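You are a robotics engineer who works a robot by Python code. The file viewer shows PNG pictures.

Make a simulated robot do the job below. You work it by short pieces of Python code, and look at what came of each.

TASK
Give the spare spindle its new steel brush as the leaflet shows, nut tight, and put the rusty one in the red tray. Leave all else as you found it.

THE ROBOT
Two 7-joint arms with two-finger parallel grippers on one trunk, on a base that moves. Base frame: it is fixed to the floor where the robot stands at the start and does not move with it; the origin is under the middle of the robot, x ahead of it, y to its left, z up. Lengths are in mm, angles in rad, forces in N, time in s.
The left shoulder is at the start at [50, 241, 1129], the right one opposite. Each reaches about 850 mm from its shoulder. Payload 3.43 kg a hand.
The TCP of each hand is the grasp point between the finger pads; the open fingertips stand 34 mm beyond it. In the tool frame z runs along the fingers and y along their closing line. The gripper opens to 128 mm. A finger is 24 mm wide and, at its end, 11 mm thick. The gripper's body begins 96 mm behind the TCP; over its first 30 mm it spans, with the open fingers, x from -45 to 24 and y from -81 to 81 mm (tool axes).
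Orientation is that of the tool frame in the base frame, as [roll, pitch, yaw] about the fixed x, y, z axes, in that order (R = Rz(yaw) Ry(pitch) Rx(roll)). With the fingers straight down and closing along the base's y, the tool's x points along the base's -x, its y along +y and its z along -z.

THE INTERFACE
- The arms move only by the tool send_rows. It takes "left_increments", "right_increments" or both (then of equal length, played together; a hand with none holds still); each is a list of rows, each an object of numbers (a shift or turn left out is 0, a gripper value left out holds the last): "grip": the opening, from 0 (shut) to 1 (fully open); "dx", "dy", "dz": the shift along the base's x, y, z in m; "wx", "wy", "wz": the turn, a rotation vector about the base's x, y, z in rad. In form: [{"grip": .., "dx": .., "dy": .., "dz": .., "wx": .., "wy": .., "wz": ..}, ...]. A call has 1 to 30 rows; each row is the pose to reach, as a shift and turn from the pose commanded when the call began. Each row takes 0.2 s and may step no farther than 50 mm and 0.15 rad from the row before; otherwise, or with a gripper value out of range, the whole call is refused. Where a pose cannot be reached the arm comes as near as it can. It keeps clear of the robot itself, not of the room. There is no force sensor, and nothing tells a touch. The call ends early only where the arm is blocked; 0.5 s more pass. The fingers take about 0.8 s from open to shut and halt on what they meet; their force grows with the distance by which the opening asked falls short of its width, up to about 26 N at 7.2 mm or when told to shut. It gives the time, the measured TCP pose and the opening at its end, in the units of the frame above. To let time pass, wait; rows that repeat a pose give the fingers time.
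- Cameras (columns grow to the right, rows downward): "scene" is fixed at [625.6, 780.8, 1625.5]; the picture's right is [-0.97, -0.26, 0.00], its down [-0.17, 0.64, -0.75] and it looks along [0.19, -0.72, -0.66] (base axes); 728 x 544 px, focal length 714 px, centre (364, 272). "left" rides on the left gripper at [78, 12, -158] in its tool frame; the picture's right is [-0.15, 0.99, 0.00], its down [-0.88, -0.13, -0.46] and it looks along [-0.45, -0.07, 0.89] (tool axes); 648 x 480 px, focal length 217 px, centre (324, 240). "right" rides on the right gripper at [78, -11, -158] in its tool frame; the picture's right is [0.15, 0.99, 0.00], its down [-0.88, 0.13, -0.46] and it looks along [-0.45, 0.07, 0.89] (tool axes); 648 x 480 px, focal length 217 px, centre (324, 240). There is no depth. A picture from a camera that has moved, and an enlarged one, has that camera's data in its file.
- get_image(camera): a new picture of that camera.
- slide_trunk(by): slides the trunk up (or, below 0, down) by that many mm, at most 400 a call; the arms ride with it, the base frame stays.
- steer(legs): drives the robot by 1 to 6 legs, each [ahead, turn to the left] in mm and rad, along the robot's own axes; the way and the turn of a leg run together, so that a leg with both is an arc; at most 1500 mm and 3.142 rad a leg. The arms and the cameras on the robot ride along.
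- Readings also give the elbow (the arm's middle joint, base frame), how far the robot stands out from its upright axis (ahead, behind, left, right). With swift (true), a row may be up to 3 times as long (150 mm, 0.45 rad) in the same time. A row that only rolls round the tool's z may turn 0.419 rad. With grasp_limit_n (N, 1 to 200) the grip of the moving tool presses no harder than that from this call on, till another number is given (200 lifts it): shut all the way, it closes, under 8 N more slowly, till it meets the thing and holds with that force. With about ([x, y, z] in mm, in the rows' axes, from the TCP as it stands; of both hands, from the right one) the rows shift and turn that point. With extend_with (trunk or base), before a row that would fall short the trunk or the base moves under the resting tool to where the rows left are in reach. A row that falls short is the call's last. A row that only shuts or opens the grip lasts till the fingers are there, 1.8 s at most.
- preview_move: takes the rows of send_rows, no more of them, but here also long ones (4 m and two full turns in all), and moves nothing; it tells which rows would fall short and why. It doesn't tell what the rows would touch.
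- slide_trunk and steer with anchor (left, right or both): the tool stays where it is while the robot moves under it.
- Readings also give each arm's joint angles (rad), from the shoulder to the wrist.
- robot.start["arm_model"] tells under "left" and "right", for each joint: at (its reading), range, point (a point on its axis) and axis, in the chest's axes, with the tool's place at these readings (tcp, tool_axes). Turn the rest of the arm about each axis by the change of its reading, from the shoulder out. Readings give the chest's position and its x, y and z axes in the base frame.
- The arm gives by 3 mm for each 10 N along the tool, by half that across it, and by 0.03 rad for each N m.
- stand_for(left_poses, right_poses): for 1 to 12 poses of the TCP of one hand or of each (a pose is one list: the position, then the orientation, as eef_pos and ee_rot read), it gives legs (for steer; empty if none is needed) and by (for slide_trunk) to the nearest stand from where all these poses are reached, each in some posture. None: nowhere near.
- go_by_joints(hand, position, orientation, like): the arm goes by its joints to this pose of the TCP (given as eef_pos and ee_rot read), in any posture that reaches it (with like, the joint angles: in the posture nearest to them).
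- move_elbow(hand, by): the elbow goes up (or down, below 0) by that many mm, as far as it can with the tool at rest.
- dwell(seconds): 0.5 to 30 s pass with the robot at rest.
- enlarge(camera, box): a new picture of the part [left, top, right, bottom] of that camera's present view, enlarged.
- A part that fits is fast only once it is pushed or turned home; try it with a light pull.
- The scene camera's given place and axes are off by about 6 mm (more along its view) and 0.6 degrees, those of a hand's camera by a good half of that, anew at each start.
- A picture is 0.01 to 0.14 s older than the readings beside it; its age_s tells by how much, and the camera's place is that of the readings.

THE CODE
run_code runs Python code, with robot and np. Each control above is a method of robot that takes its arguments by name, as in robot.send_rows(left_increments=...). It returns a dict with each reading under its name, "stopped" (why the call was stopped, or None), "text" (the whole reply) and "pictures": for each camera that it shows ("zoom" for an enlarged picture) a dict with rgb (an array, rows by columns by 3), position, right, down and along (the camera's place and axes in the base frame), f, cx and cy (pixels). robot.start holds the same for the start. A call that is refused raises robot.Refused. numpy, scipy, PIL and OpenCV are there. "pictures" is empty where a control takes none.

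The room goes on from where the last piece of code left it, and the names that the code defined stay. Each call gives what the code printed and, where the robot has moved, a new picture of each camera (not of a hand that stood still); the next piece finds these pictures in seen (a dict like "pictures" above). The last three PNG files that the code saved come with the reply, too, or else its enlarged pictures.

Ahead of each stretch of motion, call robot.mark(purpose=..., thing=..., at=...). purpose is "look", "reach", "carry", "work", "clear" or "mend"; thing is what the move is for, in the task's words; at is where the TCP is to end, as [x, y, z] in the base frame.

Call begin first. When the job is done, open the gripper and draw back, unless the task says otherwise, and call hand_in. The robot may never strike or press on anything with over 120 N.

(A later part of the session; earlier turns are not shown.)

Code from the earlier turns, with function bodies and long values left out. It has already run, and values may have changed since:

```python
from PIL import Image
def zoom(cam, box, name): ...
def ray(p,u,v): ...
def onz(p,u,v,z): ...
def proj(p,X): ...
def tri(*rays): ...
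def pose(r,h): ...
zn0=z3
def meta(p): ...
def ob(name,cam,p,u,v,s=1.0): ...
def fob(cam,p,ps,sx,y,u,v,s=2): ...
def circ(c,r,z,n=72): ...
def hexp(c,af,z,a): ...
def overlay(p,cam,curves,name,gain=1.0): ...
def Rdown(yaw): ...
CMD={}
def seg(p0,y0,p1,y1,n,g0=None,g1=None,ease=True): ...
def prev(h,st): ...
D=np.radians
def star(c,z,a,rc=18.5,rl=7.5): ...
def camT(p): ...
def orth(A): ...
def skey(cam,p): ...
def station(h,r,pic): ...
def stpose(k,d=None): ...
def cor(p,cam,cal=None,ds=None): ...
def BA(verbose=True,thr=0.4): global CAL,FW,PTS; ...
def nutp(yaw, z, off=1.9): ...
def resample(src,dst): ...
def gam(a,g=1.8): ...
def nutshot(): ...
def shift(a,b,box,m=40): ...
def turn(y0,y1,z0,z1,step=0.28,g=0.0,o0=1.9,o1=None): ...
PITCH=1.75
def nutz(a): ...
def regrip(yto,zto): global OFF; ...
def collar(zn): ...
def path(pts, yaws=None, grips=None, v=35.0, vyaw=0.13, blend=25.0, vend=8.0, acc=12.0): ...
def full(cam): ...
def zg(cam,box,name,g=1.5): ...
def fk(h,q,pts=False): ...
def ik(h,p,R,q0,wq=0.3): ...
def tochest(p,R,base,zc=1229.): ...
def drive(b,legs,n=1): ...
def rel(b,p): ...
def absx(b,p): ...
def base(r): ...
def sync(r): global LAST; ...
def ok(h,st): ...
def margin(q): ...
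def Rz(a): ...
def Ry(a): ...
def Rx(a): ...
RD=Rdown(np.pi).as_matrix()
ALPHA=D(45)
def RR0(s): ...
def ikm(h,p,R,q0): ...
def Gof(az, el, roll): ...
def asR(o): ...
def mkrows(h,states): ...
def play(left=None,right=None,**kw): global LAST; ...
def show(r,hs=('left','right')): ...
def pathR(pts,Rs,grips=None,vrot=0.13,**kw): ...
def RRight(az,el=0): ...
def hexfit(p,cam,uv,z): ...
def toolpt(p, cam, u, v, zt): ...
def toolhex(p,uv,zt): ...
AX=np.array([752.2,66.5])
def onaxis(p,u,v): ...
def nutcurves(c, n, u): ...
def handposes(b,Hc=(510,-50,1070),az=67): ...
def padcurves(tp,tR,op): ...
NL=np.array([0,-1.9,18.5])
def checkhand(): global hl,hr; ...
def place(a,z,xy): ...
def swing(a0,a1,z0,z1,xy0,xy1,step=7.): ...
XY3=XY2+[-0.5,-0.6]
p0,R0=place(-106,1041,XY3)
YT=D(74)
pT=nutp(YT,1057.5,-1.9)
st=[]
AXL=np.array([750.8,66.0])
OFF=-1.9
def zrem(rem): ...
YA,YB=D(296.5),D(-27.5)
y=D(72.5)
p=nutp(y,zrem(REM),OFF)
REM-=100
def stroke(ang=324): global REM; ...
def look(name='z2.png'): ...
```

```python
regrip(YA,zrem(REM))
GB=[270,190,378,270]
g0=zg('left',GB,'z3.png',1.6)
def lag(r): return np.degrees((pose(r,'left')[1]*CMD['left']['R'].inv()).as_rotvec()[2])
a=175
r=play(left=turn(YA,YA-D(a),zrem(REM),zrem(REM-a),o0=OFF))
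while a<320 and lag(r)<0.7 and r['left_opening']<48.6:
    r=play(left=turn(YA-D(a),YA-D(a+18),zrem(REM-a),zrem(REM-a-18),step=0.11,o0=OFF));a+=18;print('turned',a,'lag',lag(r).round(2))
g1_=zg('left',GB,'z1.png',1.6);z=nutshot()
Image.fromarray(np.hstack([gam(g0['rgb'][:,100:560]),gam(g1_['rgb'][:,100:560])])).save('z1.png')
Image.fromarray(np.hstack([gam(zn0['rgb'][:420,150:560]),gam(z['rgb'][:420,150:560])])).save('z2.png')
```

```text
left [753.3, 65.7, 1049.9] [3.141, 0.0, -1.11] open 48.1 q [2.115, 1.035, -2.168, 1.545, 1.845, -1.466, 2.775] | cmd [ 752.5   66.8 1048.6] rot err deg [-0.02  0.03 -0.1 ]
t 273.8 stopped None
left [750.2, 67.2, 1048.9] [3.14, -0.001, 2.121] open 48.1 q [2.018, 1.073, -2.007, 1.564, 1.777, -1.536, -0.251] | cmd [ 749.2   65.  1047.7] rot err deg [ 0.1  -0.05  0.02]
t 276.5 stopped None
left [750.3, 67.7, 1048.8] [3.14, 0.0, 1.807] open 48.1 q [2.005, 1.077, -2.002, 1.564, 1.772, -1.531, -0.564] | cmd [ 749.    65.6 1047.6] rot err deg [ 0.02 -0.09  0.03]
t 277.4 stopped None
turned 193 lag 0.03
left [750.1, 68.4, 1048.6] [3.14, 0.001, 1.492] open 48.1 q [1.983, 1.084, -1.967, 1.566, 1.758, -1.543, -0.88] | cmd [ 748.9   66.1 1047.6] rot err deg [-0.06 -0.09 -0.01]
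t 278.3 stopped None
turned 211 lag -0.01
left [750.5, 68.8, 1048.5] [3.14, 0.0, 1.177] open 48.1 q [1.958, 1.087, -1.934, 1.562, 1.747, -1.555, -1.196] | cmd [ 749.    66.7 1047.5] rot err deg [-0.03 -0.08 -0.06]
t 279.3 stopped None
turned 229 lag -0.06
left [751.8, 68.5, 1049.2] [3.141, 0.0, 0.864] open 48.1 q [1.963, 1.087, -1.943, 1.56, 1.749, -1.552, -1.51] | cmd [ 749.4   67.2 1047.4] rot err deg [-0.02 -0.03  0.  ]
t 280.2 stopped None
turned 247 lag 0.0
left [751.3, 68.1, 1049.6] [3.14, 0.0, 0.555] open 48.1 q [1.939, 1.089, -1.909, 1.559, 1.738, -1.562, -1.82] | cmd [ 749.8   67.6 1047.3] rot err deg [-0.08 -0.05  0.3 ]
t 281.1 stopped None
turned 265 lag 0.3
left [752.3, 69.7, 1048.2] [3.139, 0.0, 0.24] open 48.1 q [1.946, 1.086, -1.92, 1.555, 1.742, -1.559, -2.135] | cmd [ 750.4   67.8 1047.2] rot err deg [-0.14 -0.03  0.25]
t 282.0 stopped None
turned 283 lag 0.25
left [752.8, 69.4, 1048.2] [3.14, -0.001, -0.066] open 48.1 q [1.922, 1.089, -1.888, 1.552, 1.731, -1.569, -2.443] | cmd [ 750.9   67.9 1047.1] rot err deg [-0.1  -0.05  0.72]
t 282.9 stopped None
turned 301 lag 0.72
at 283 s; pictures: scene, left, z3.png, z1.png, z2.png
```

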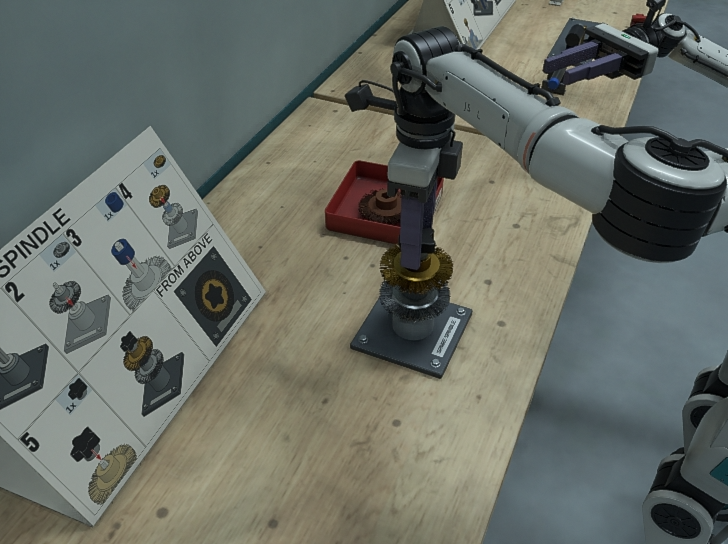

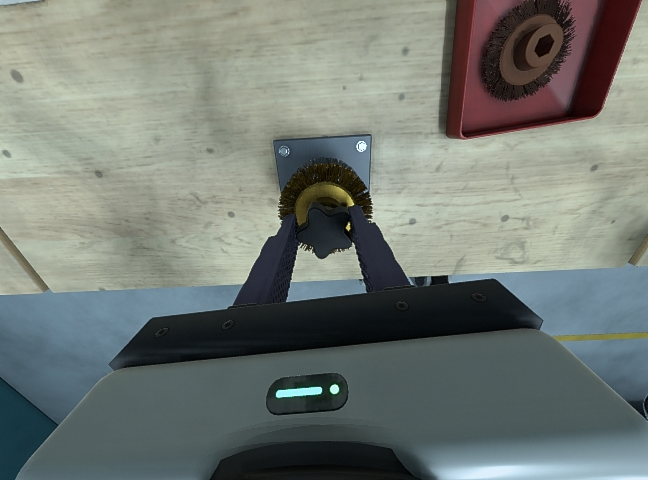

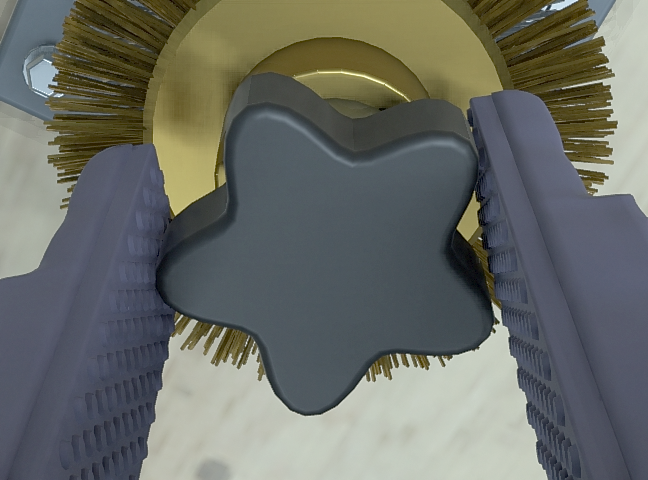

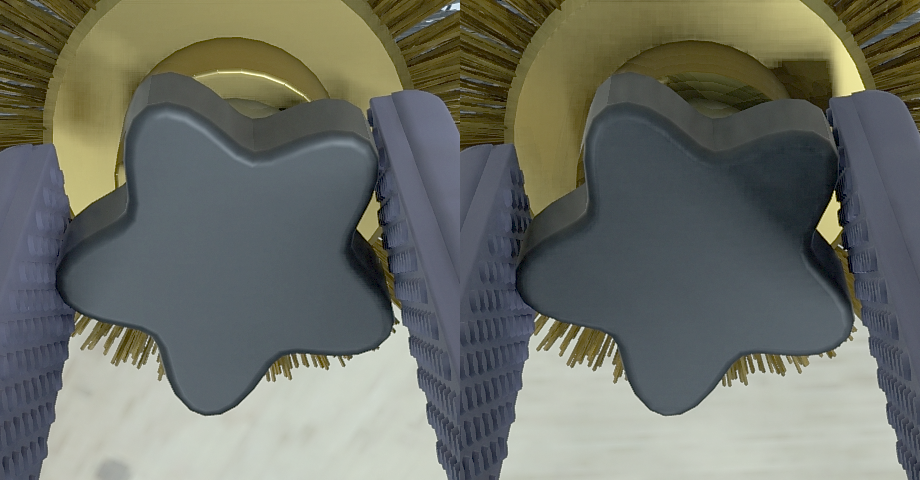

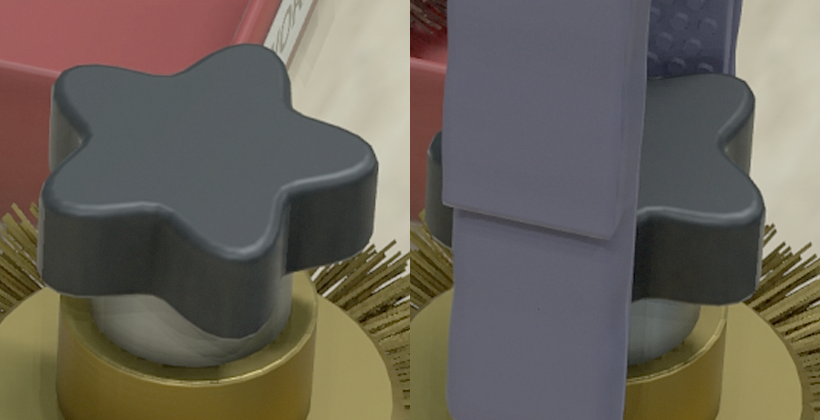

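```python
while a<322 and lag(r)<1.4 and r['left_opening']<48.6:
    r=play(left=turn(YA-D(a),YA-D(a+8),zrem(REM-a),zrem(REM-a-8),step=0.08,o0=OFF));a+=8;print('turned',a,'lag',lag(r).round(2))
g1_=zg('left',GB,'z1.png',1.6);z=nutshot()
Image.fromarray(np.hstack([gam(g0['rgb'][:,100:560]),gam(g1_['rgb'][:,100:560])])).save('z1.png')
Image.fromarray(np.hstack([gam(zn0['rgb'][:420,150:560]),gam(z['rgb'][:420,150:560])])).save('z2.png')
```

```text
left [752.5, 67.8, 1048.2] [3.139, 0.0, -0.2] open 48.1 q [1.951, 1.082, -1.923, 1.55, 1.747, -1.56, -2.58] | cmd [ 751.2   67.9 1047.1] rot err deg [-0.15  0.03  1.04]
t 283.5 stopped None
turned 309 lag 1.04
left [752.7, 67.6, 1048.1] [-3.142, 0.0, -0.341] open 48.1 q [1.941, 1.084, -1.909, 1.548, 1.742, -1.566, -2.719] | cmd [ 751.5   67.8 1047. ] rot err deg [-0.02  0.01  0.96]
t 284.3 stopped None
turned 317 lag 0.96
left [752.9, 67.4, 1048.1] [3.14, 0.0, -0.482] open 48.1 q [1.93, 1.086, -1.894, 1.548, 1.737, -1.571, -2.857] | cmd [ 751.7   67.7 1047. ] rot err deg [-0.08  0.04  0.88]
t 285.2 stopped None
turned 325 lag 0.88
at 285 s; pictures: scene, right, left, z1.png, z2.png
```

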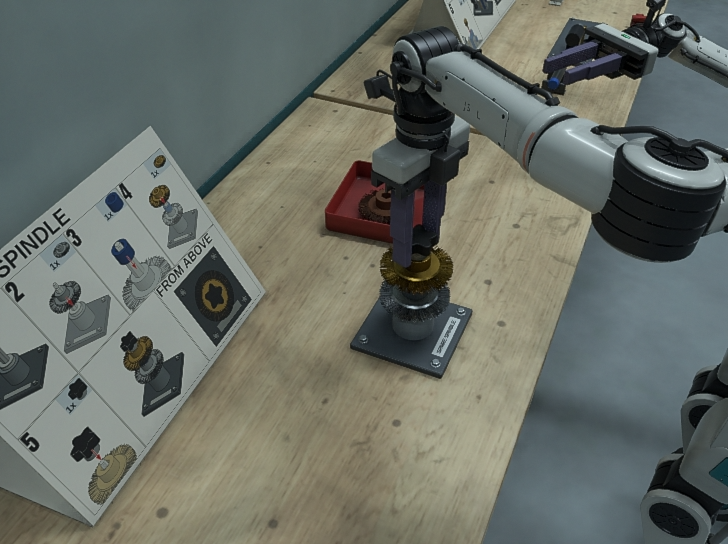

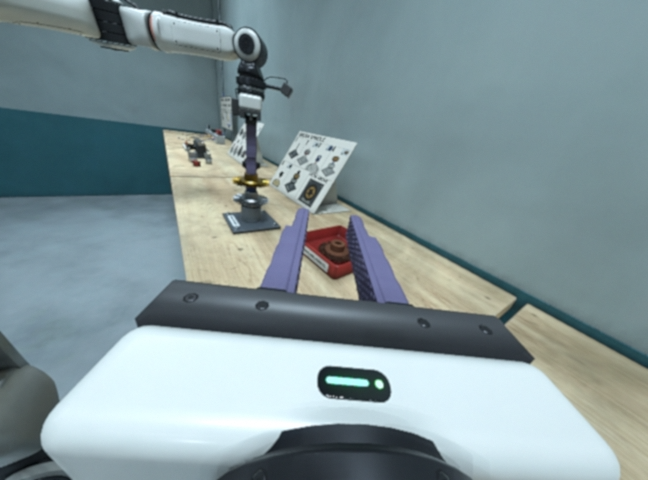

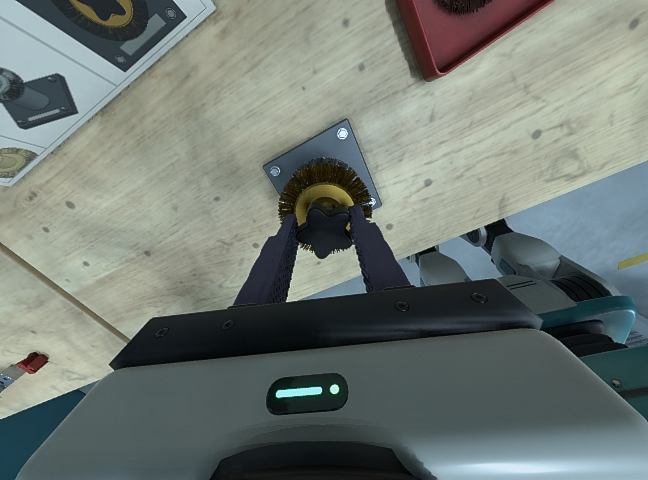

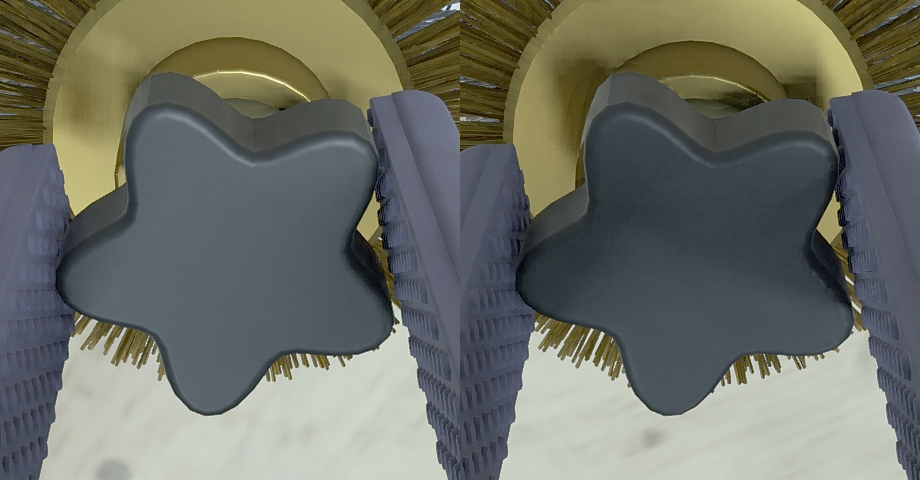

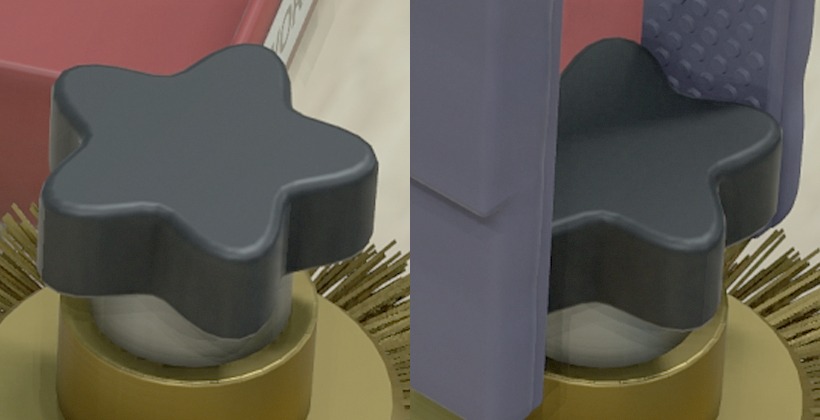

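```python
REM-=a;c=CMD['left'];yb=c['yaw']+D(0.9)+D(72);zc_=c['p'][2]
st=[(c['p'],c['yaw']+D(0.9),0.5)]+turn(c['yaw']+D(0.9),yb,zc_,zc_,0.35,0.5,OFF,OFF)
r=play(left=st+[(st[-1][0],yb,0.0)]);print('lag at grip',lag(r).round(2))
g0=zg('left',GB,'z3.png',1.6);a=0
while a<70 and lag(r)<1.4 and r['left_opening']<48.6:
    r=play(left=turn(yb-D(a),yb-D(a+12),zc_,zc_,step=0.08,o0=OFF));a+=12
    g1_=robot.enlarge(camera='left',box=GB)['pictures']['zoom'];sh=shift(g0['rgb'],g1_['rgb'],(255,350,375,430),25)
    print('turned',a,'lag',lag(r).round(2),'slip px',sh)
    if abs(sh[0])>5: break
z=nutshot()
Image.fromarray(np.hstack([gam(g0['rgb'][:,100:560]),gam(g1_['rgb'][:,100:560])])).save('z1.png')
Image.fromarray(np.hstack([gam(zn0['rgb'][:420,150:560]),gam(z['rgb'][:420,150:560])])).save('z2.png')
```

```text
left [749.8, 67.4, 1047.3] [-3.139, 0.0, 0.776] open 48.1 q [1.969, 1.082, -1.948, 1.56, 1.754, -1.557, -1.597] | cmd [ 749.5   67.4 1047. ] rot err deg [0.11 0.1  0.06]
t 287.8 stopped None
lag at grip 0.06
left [749.9, 67.8, 1047.3] [-3.138, 0.002, 0.584] open 48.1 q [1.955, 1.084, -1.927, 1.559, 1.747, -1.564, -1.785] | cmd [ 749.8   67.6 1047. ] rot err deg [0.11 0.21 1.06]
t 288.8 stopped None
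turned 12 lag 1.06 slip px (0, 0, 0.9)
left [750.1, 68.3, 1049.4] [-3.137, 0.001, 0.382] open 48.1 q [1.953, 1.084, -1.932, 1.56, 1.745, -1.559, -1.988] | cmd [ 750.1   67.8 1047. ] rot err deg [0.22 0.15 1.49]
t 289.7 stopped None
turned 24 lag 1.49 slip px (1, 1, 0.954)
at 290 s; pictures: scene, right, left, z3.png, z1.png, z2.png
```

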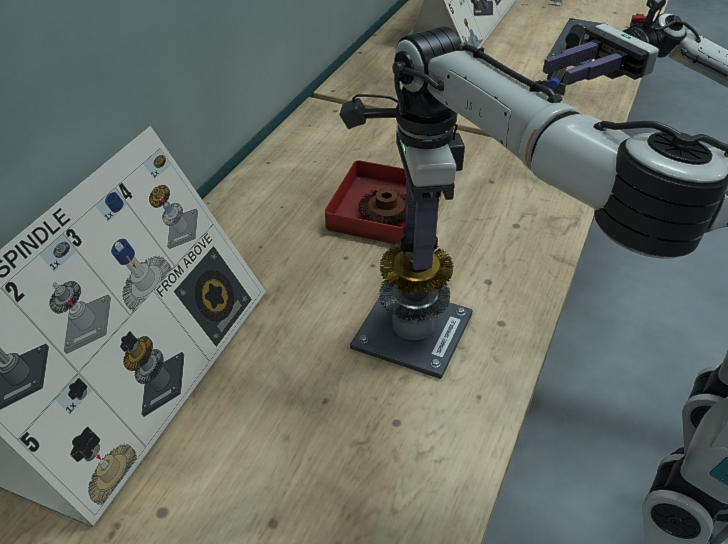

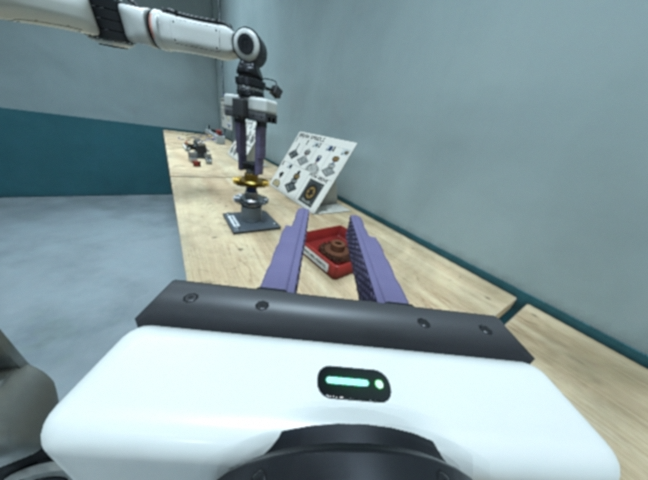

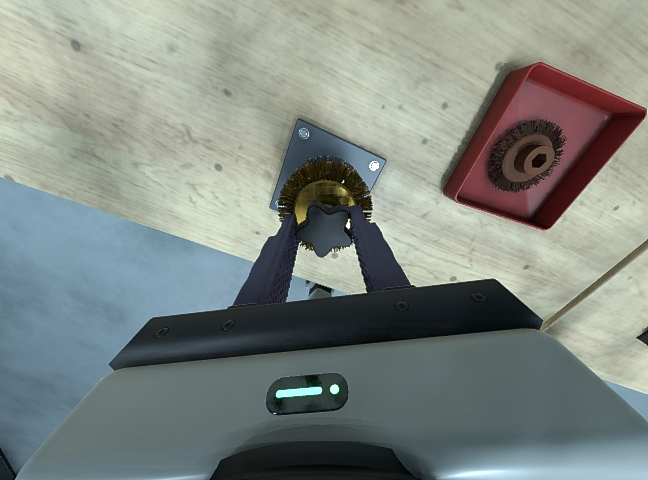

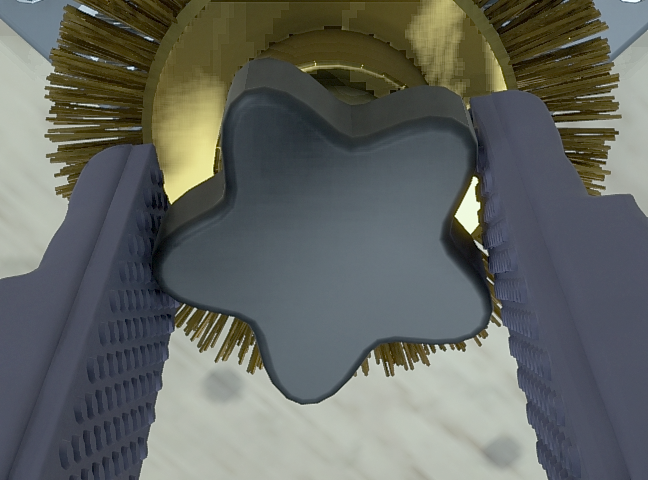

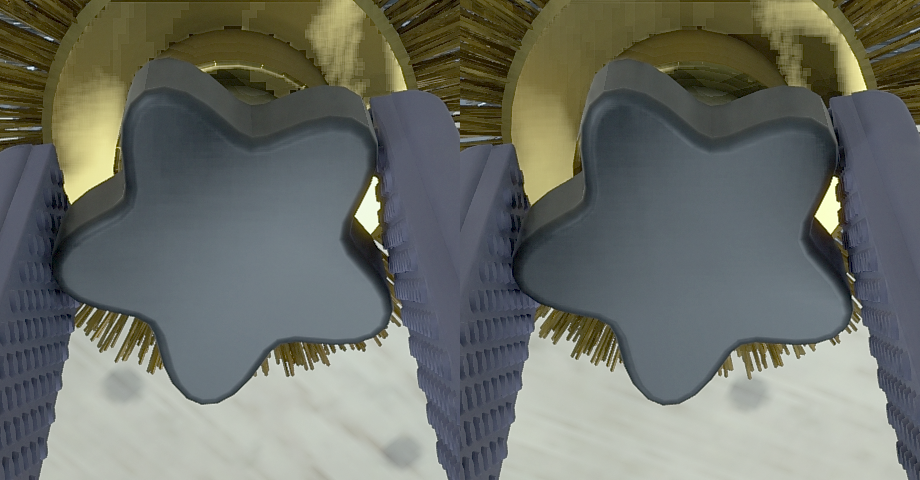

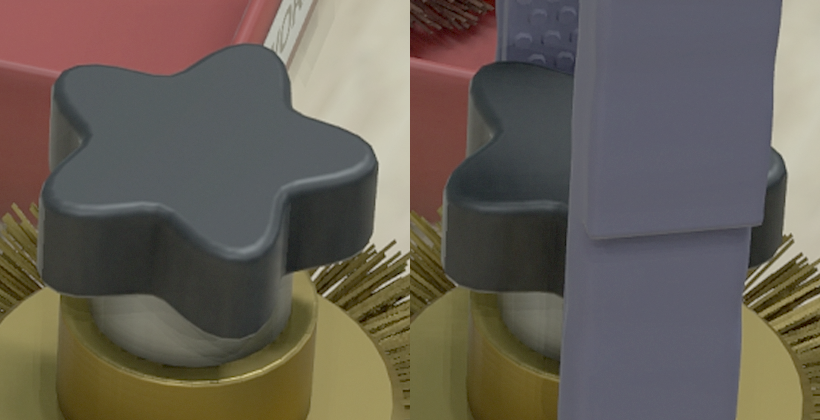

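```python
c=CMD['left'];y=c['yaw']+D(1.4);p=c['p'].copy()
end=np.array([590,170,1110.])
robot.mark(purpose='clear',thing='nut',at=end.tolist())
st=[(p,y,0.55)];play(left=st)
st=path([p,p+[0,0,62],end],[y]*3,[0.55,0.65,1.0],v=30,blend=16)
if ok('left',st):
    r=play(left=st);show(r)
    z=nutshot();Image.fromarray(np.hstack([gam(zn0['rgb'][:520,100:600]),gam(z['rgb'][:520,100:600])])).save('z1.png')
    zg('scene',[310,145,500,385],'z2.png',1.3);zg('right',[205,150,295,240],'z3.png',1.2)
```

```text
left [750.6, 66.9, 1048.3] [-3.139, 0.001, 0.38] open 70.8 q [1.95, 1.082, -1.929, 1.557, 1.745, -1.559, -1.99] | cmd [ 750.1   67.8 1047. ] rot err deg [ 0.12  0.11 -0.03]
t 290.4 stopped None
left 10 rows: every row is in reach
left [590.4, 170.3, 1111.6] [3.136, -0.001, 0.38] open 127.8 q [2.185, 1.663, -1.737, 2.1, 1.761, -1.976, -1.951] | cmd [ 590.  170. 1110.] rot err deg [-0.28 -0.17 -0.03]
t 292.9 stopped None
left [590.4, 170.3, 1111.6] [3.136, -0.001, 0.38] open 127.8 q [2.185, 1.663, -1.737, 2.1, 1.761, -1.976, -1.951] | cmd [ 590.  170. 1110.] rot err deg [-0.28 -0.17 -0.03]
right [589.8, -412.1, 1069.5] [1.132, -1.567, 2.847] open 38.0 q [0.176, 0.564, -0.147, 1.899, -1.25, 0.908, -1.101] | cmd [ 589.9 -412.4 1069.2] rot err deg [-0.06 -0.21 -0.19]
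t 292.9 stopped None
at 293 s; pictures: scene, left, z1.png, z2.png, z3.png
```

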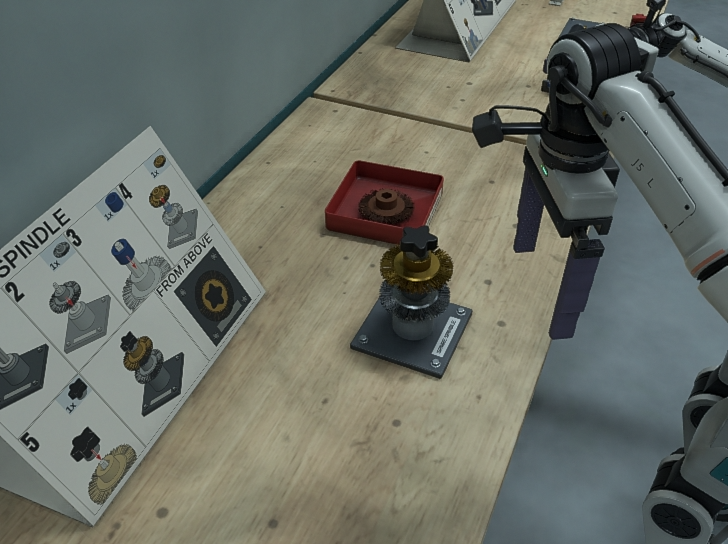

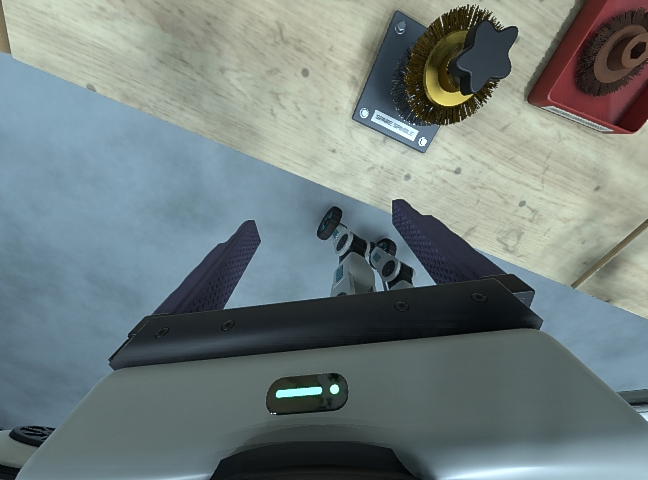

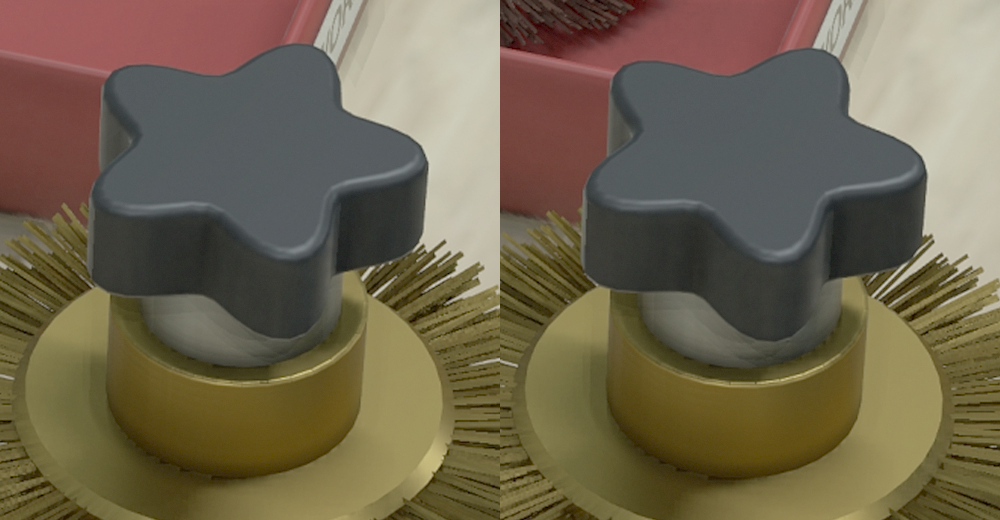

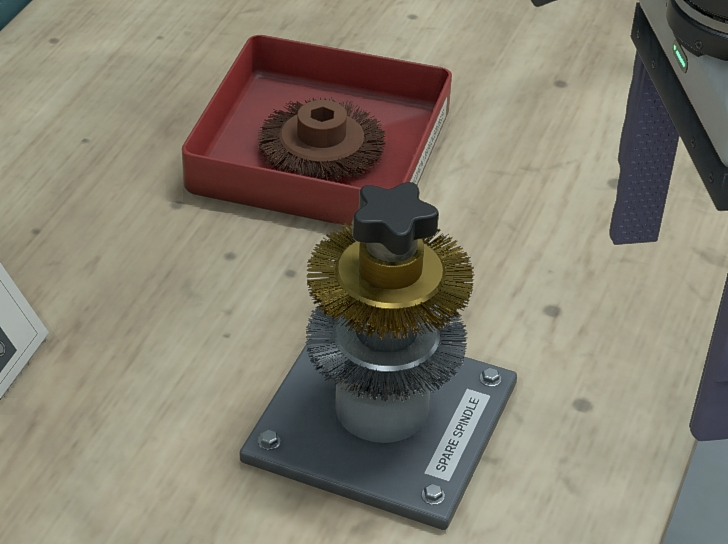

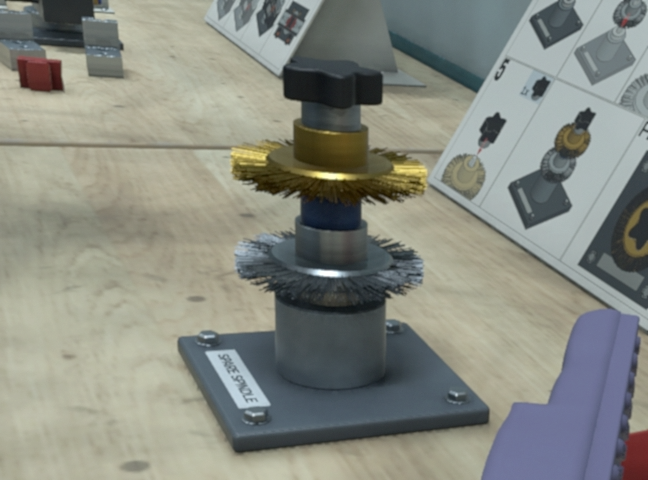

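Request:
hand_in()

```text
Handed in.
```

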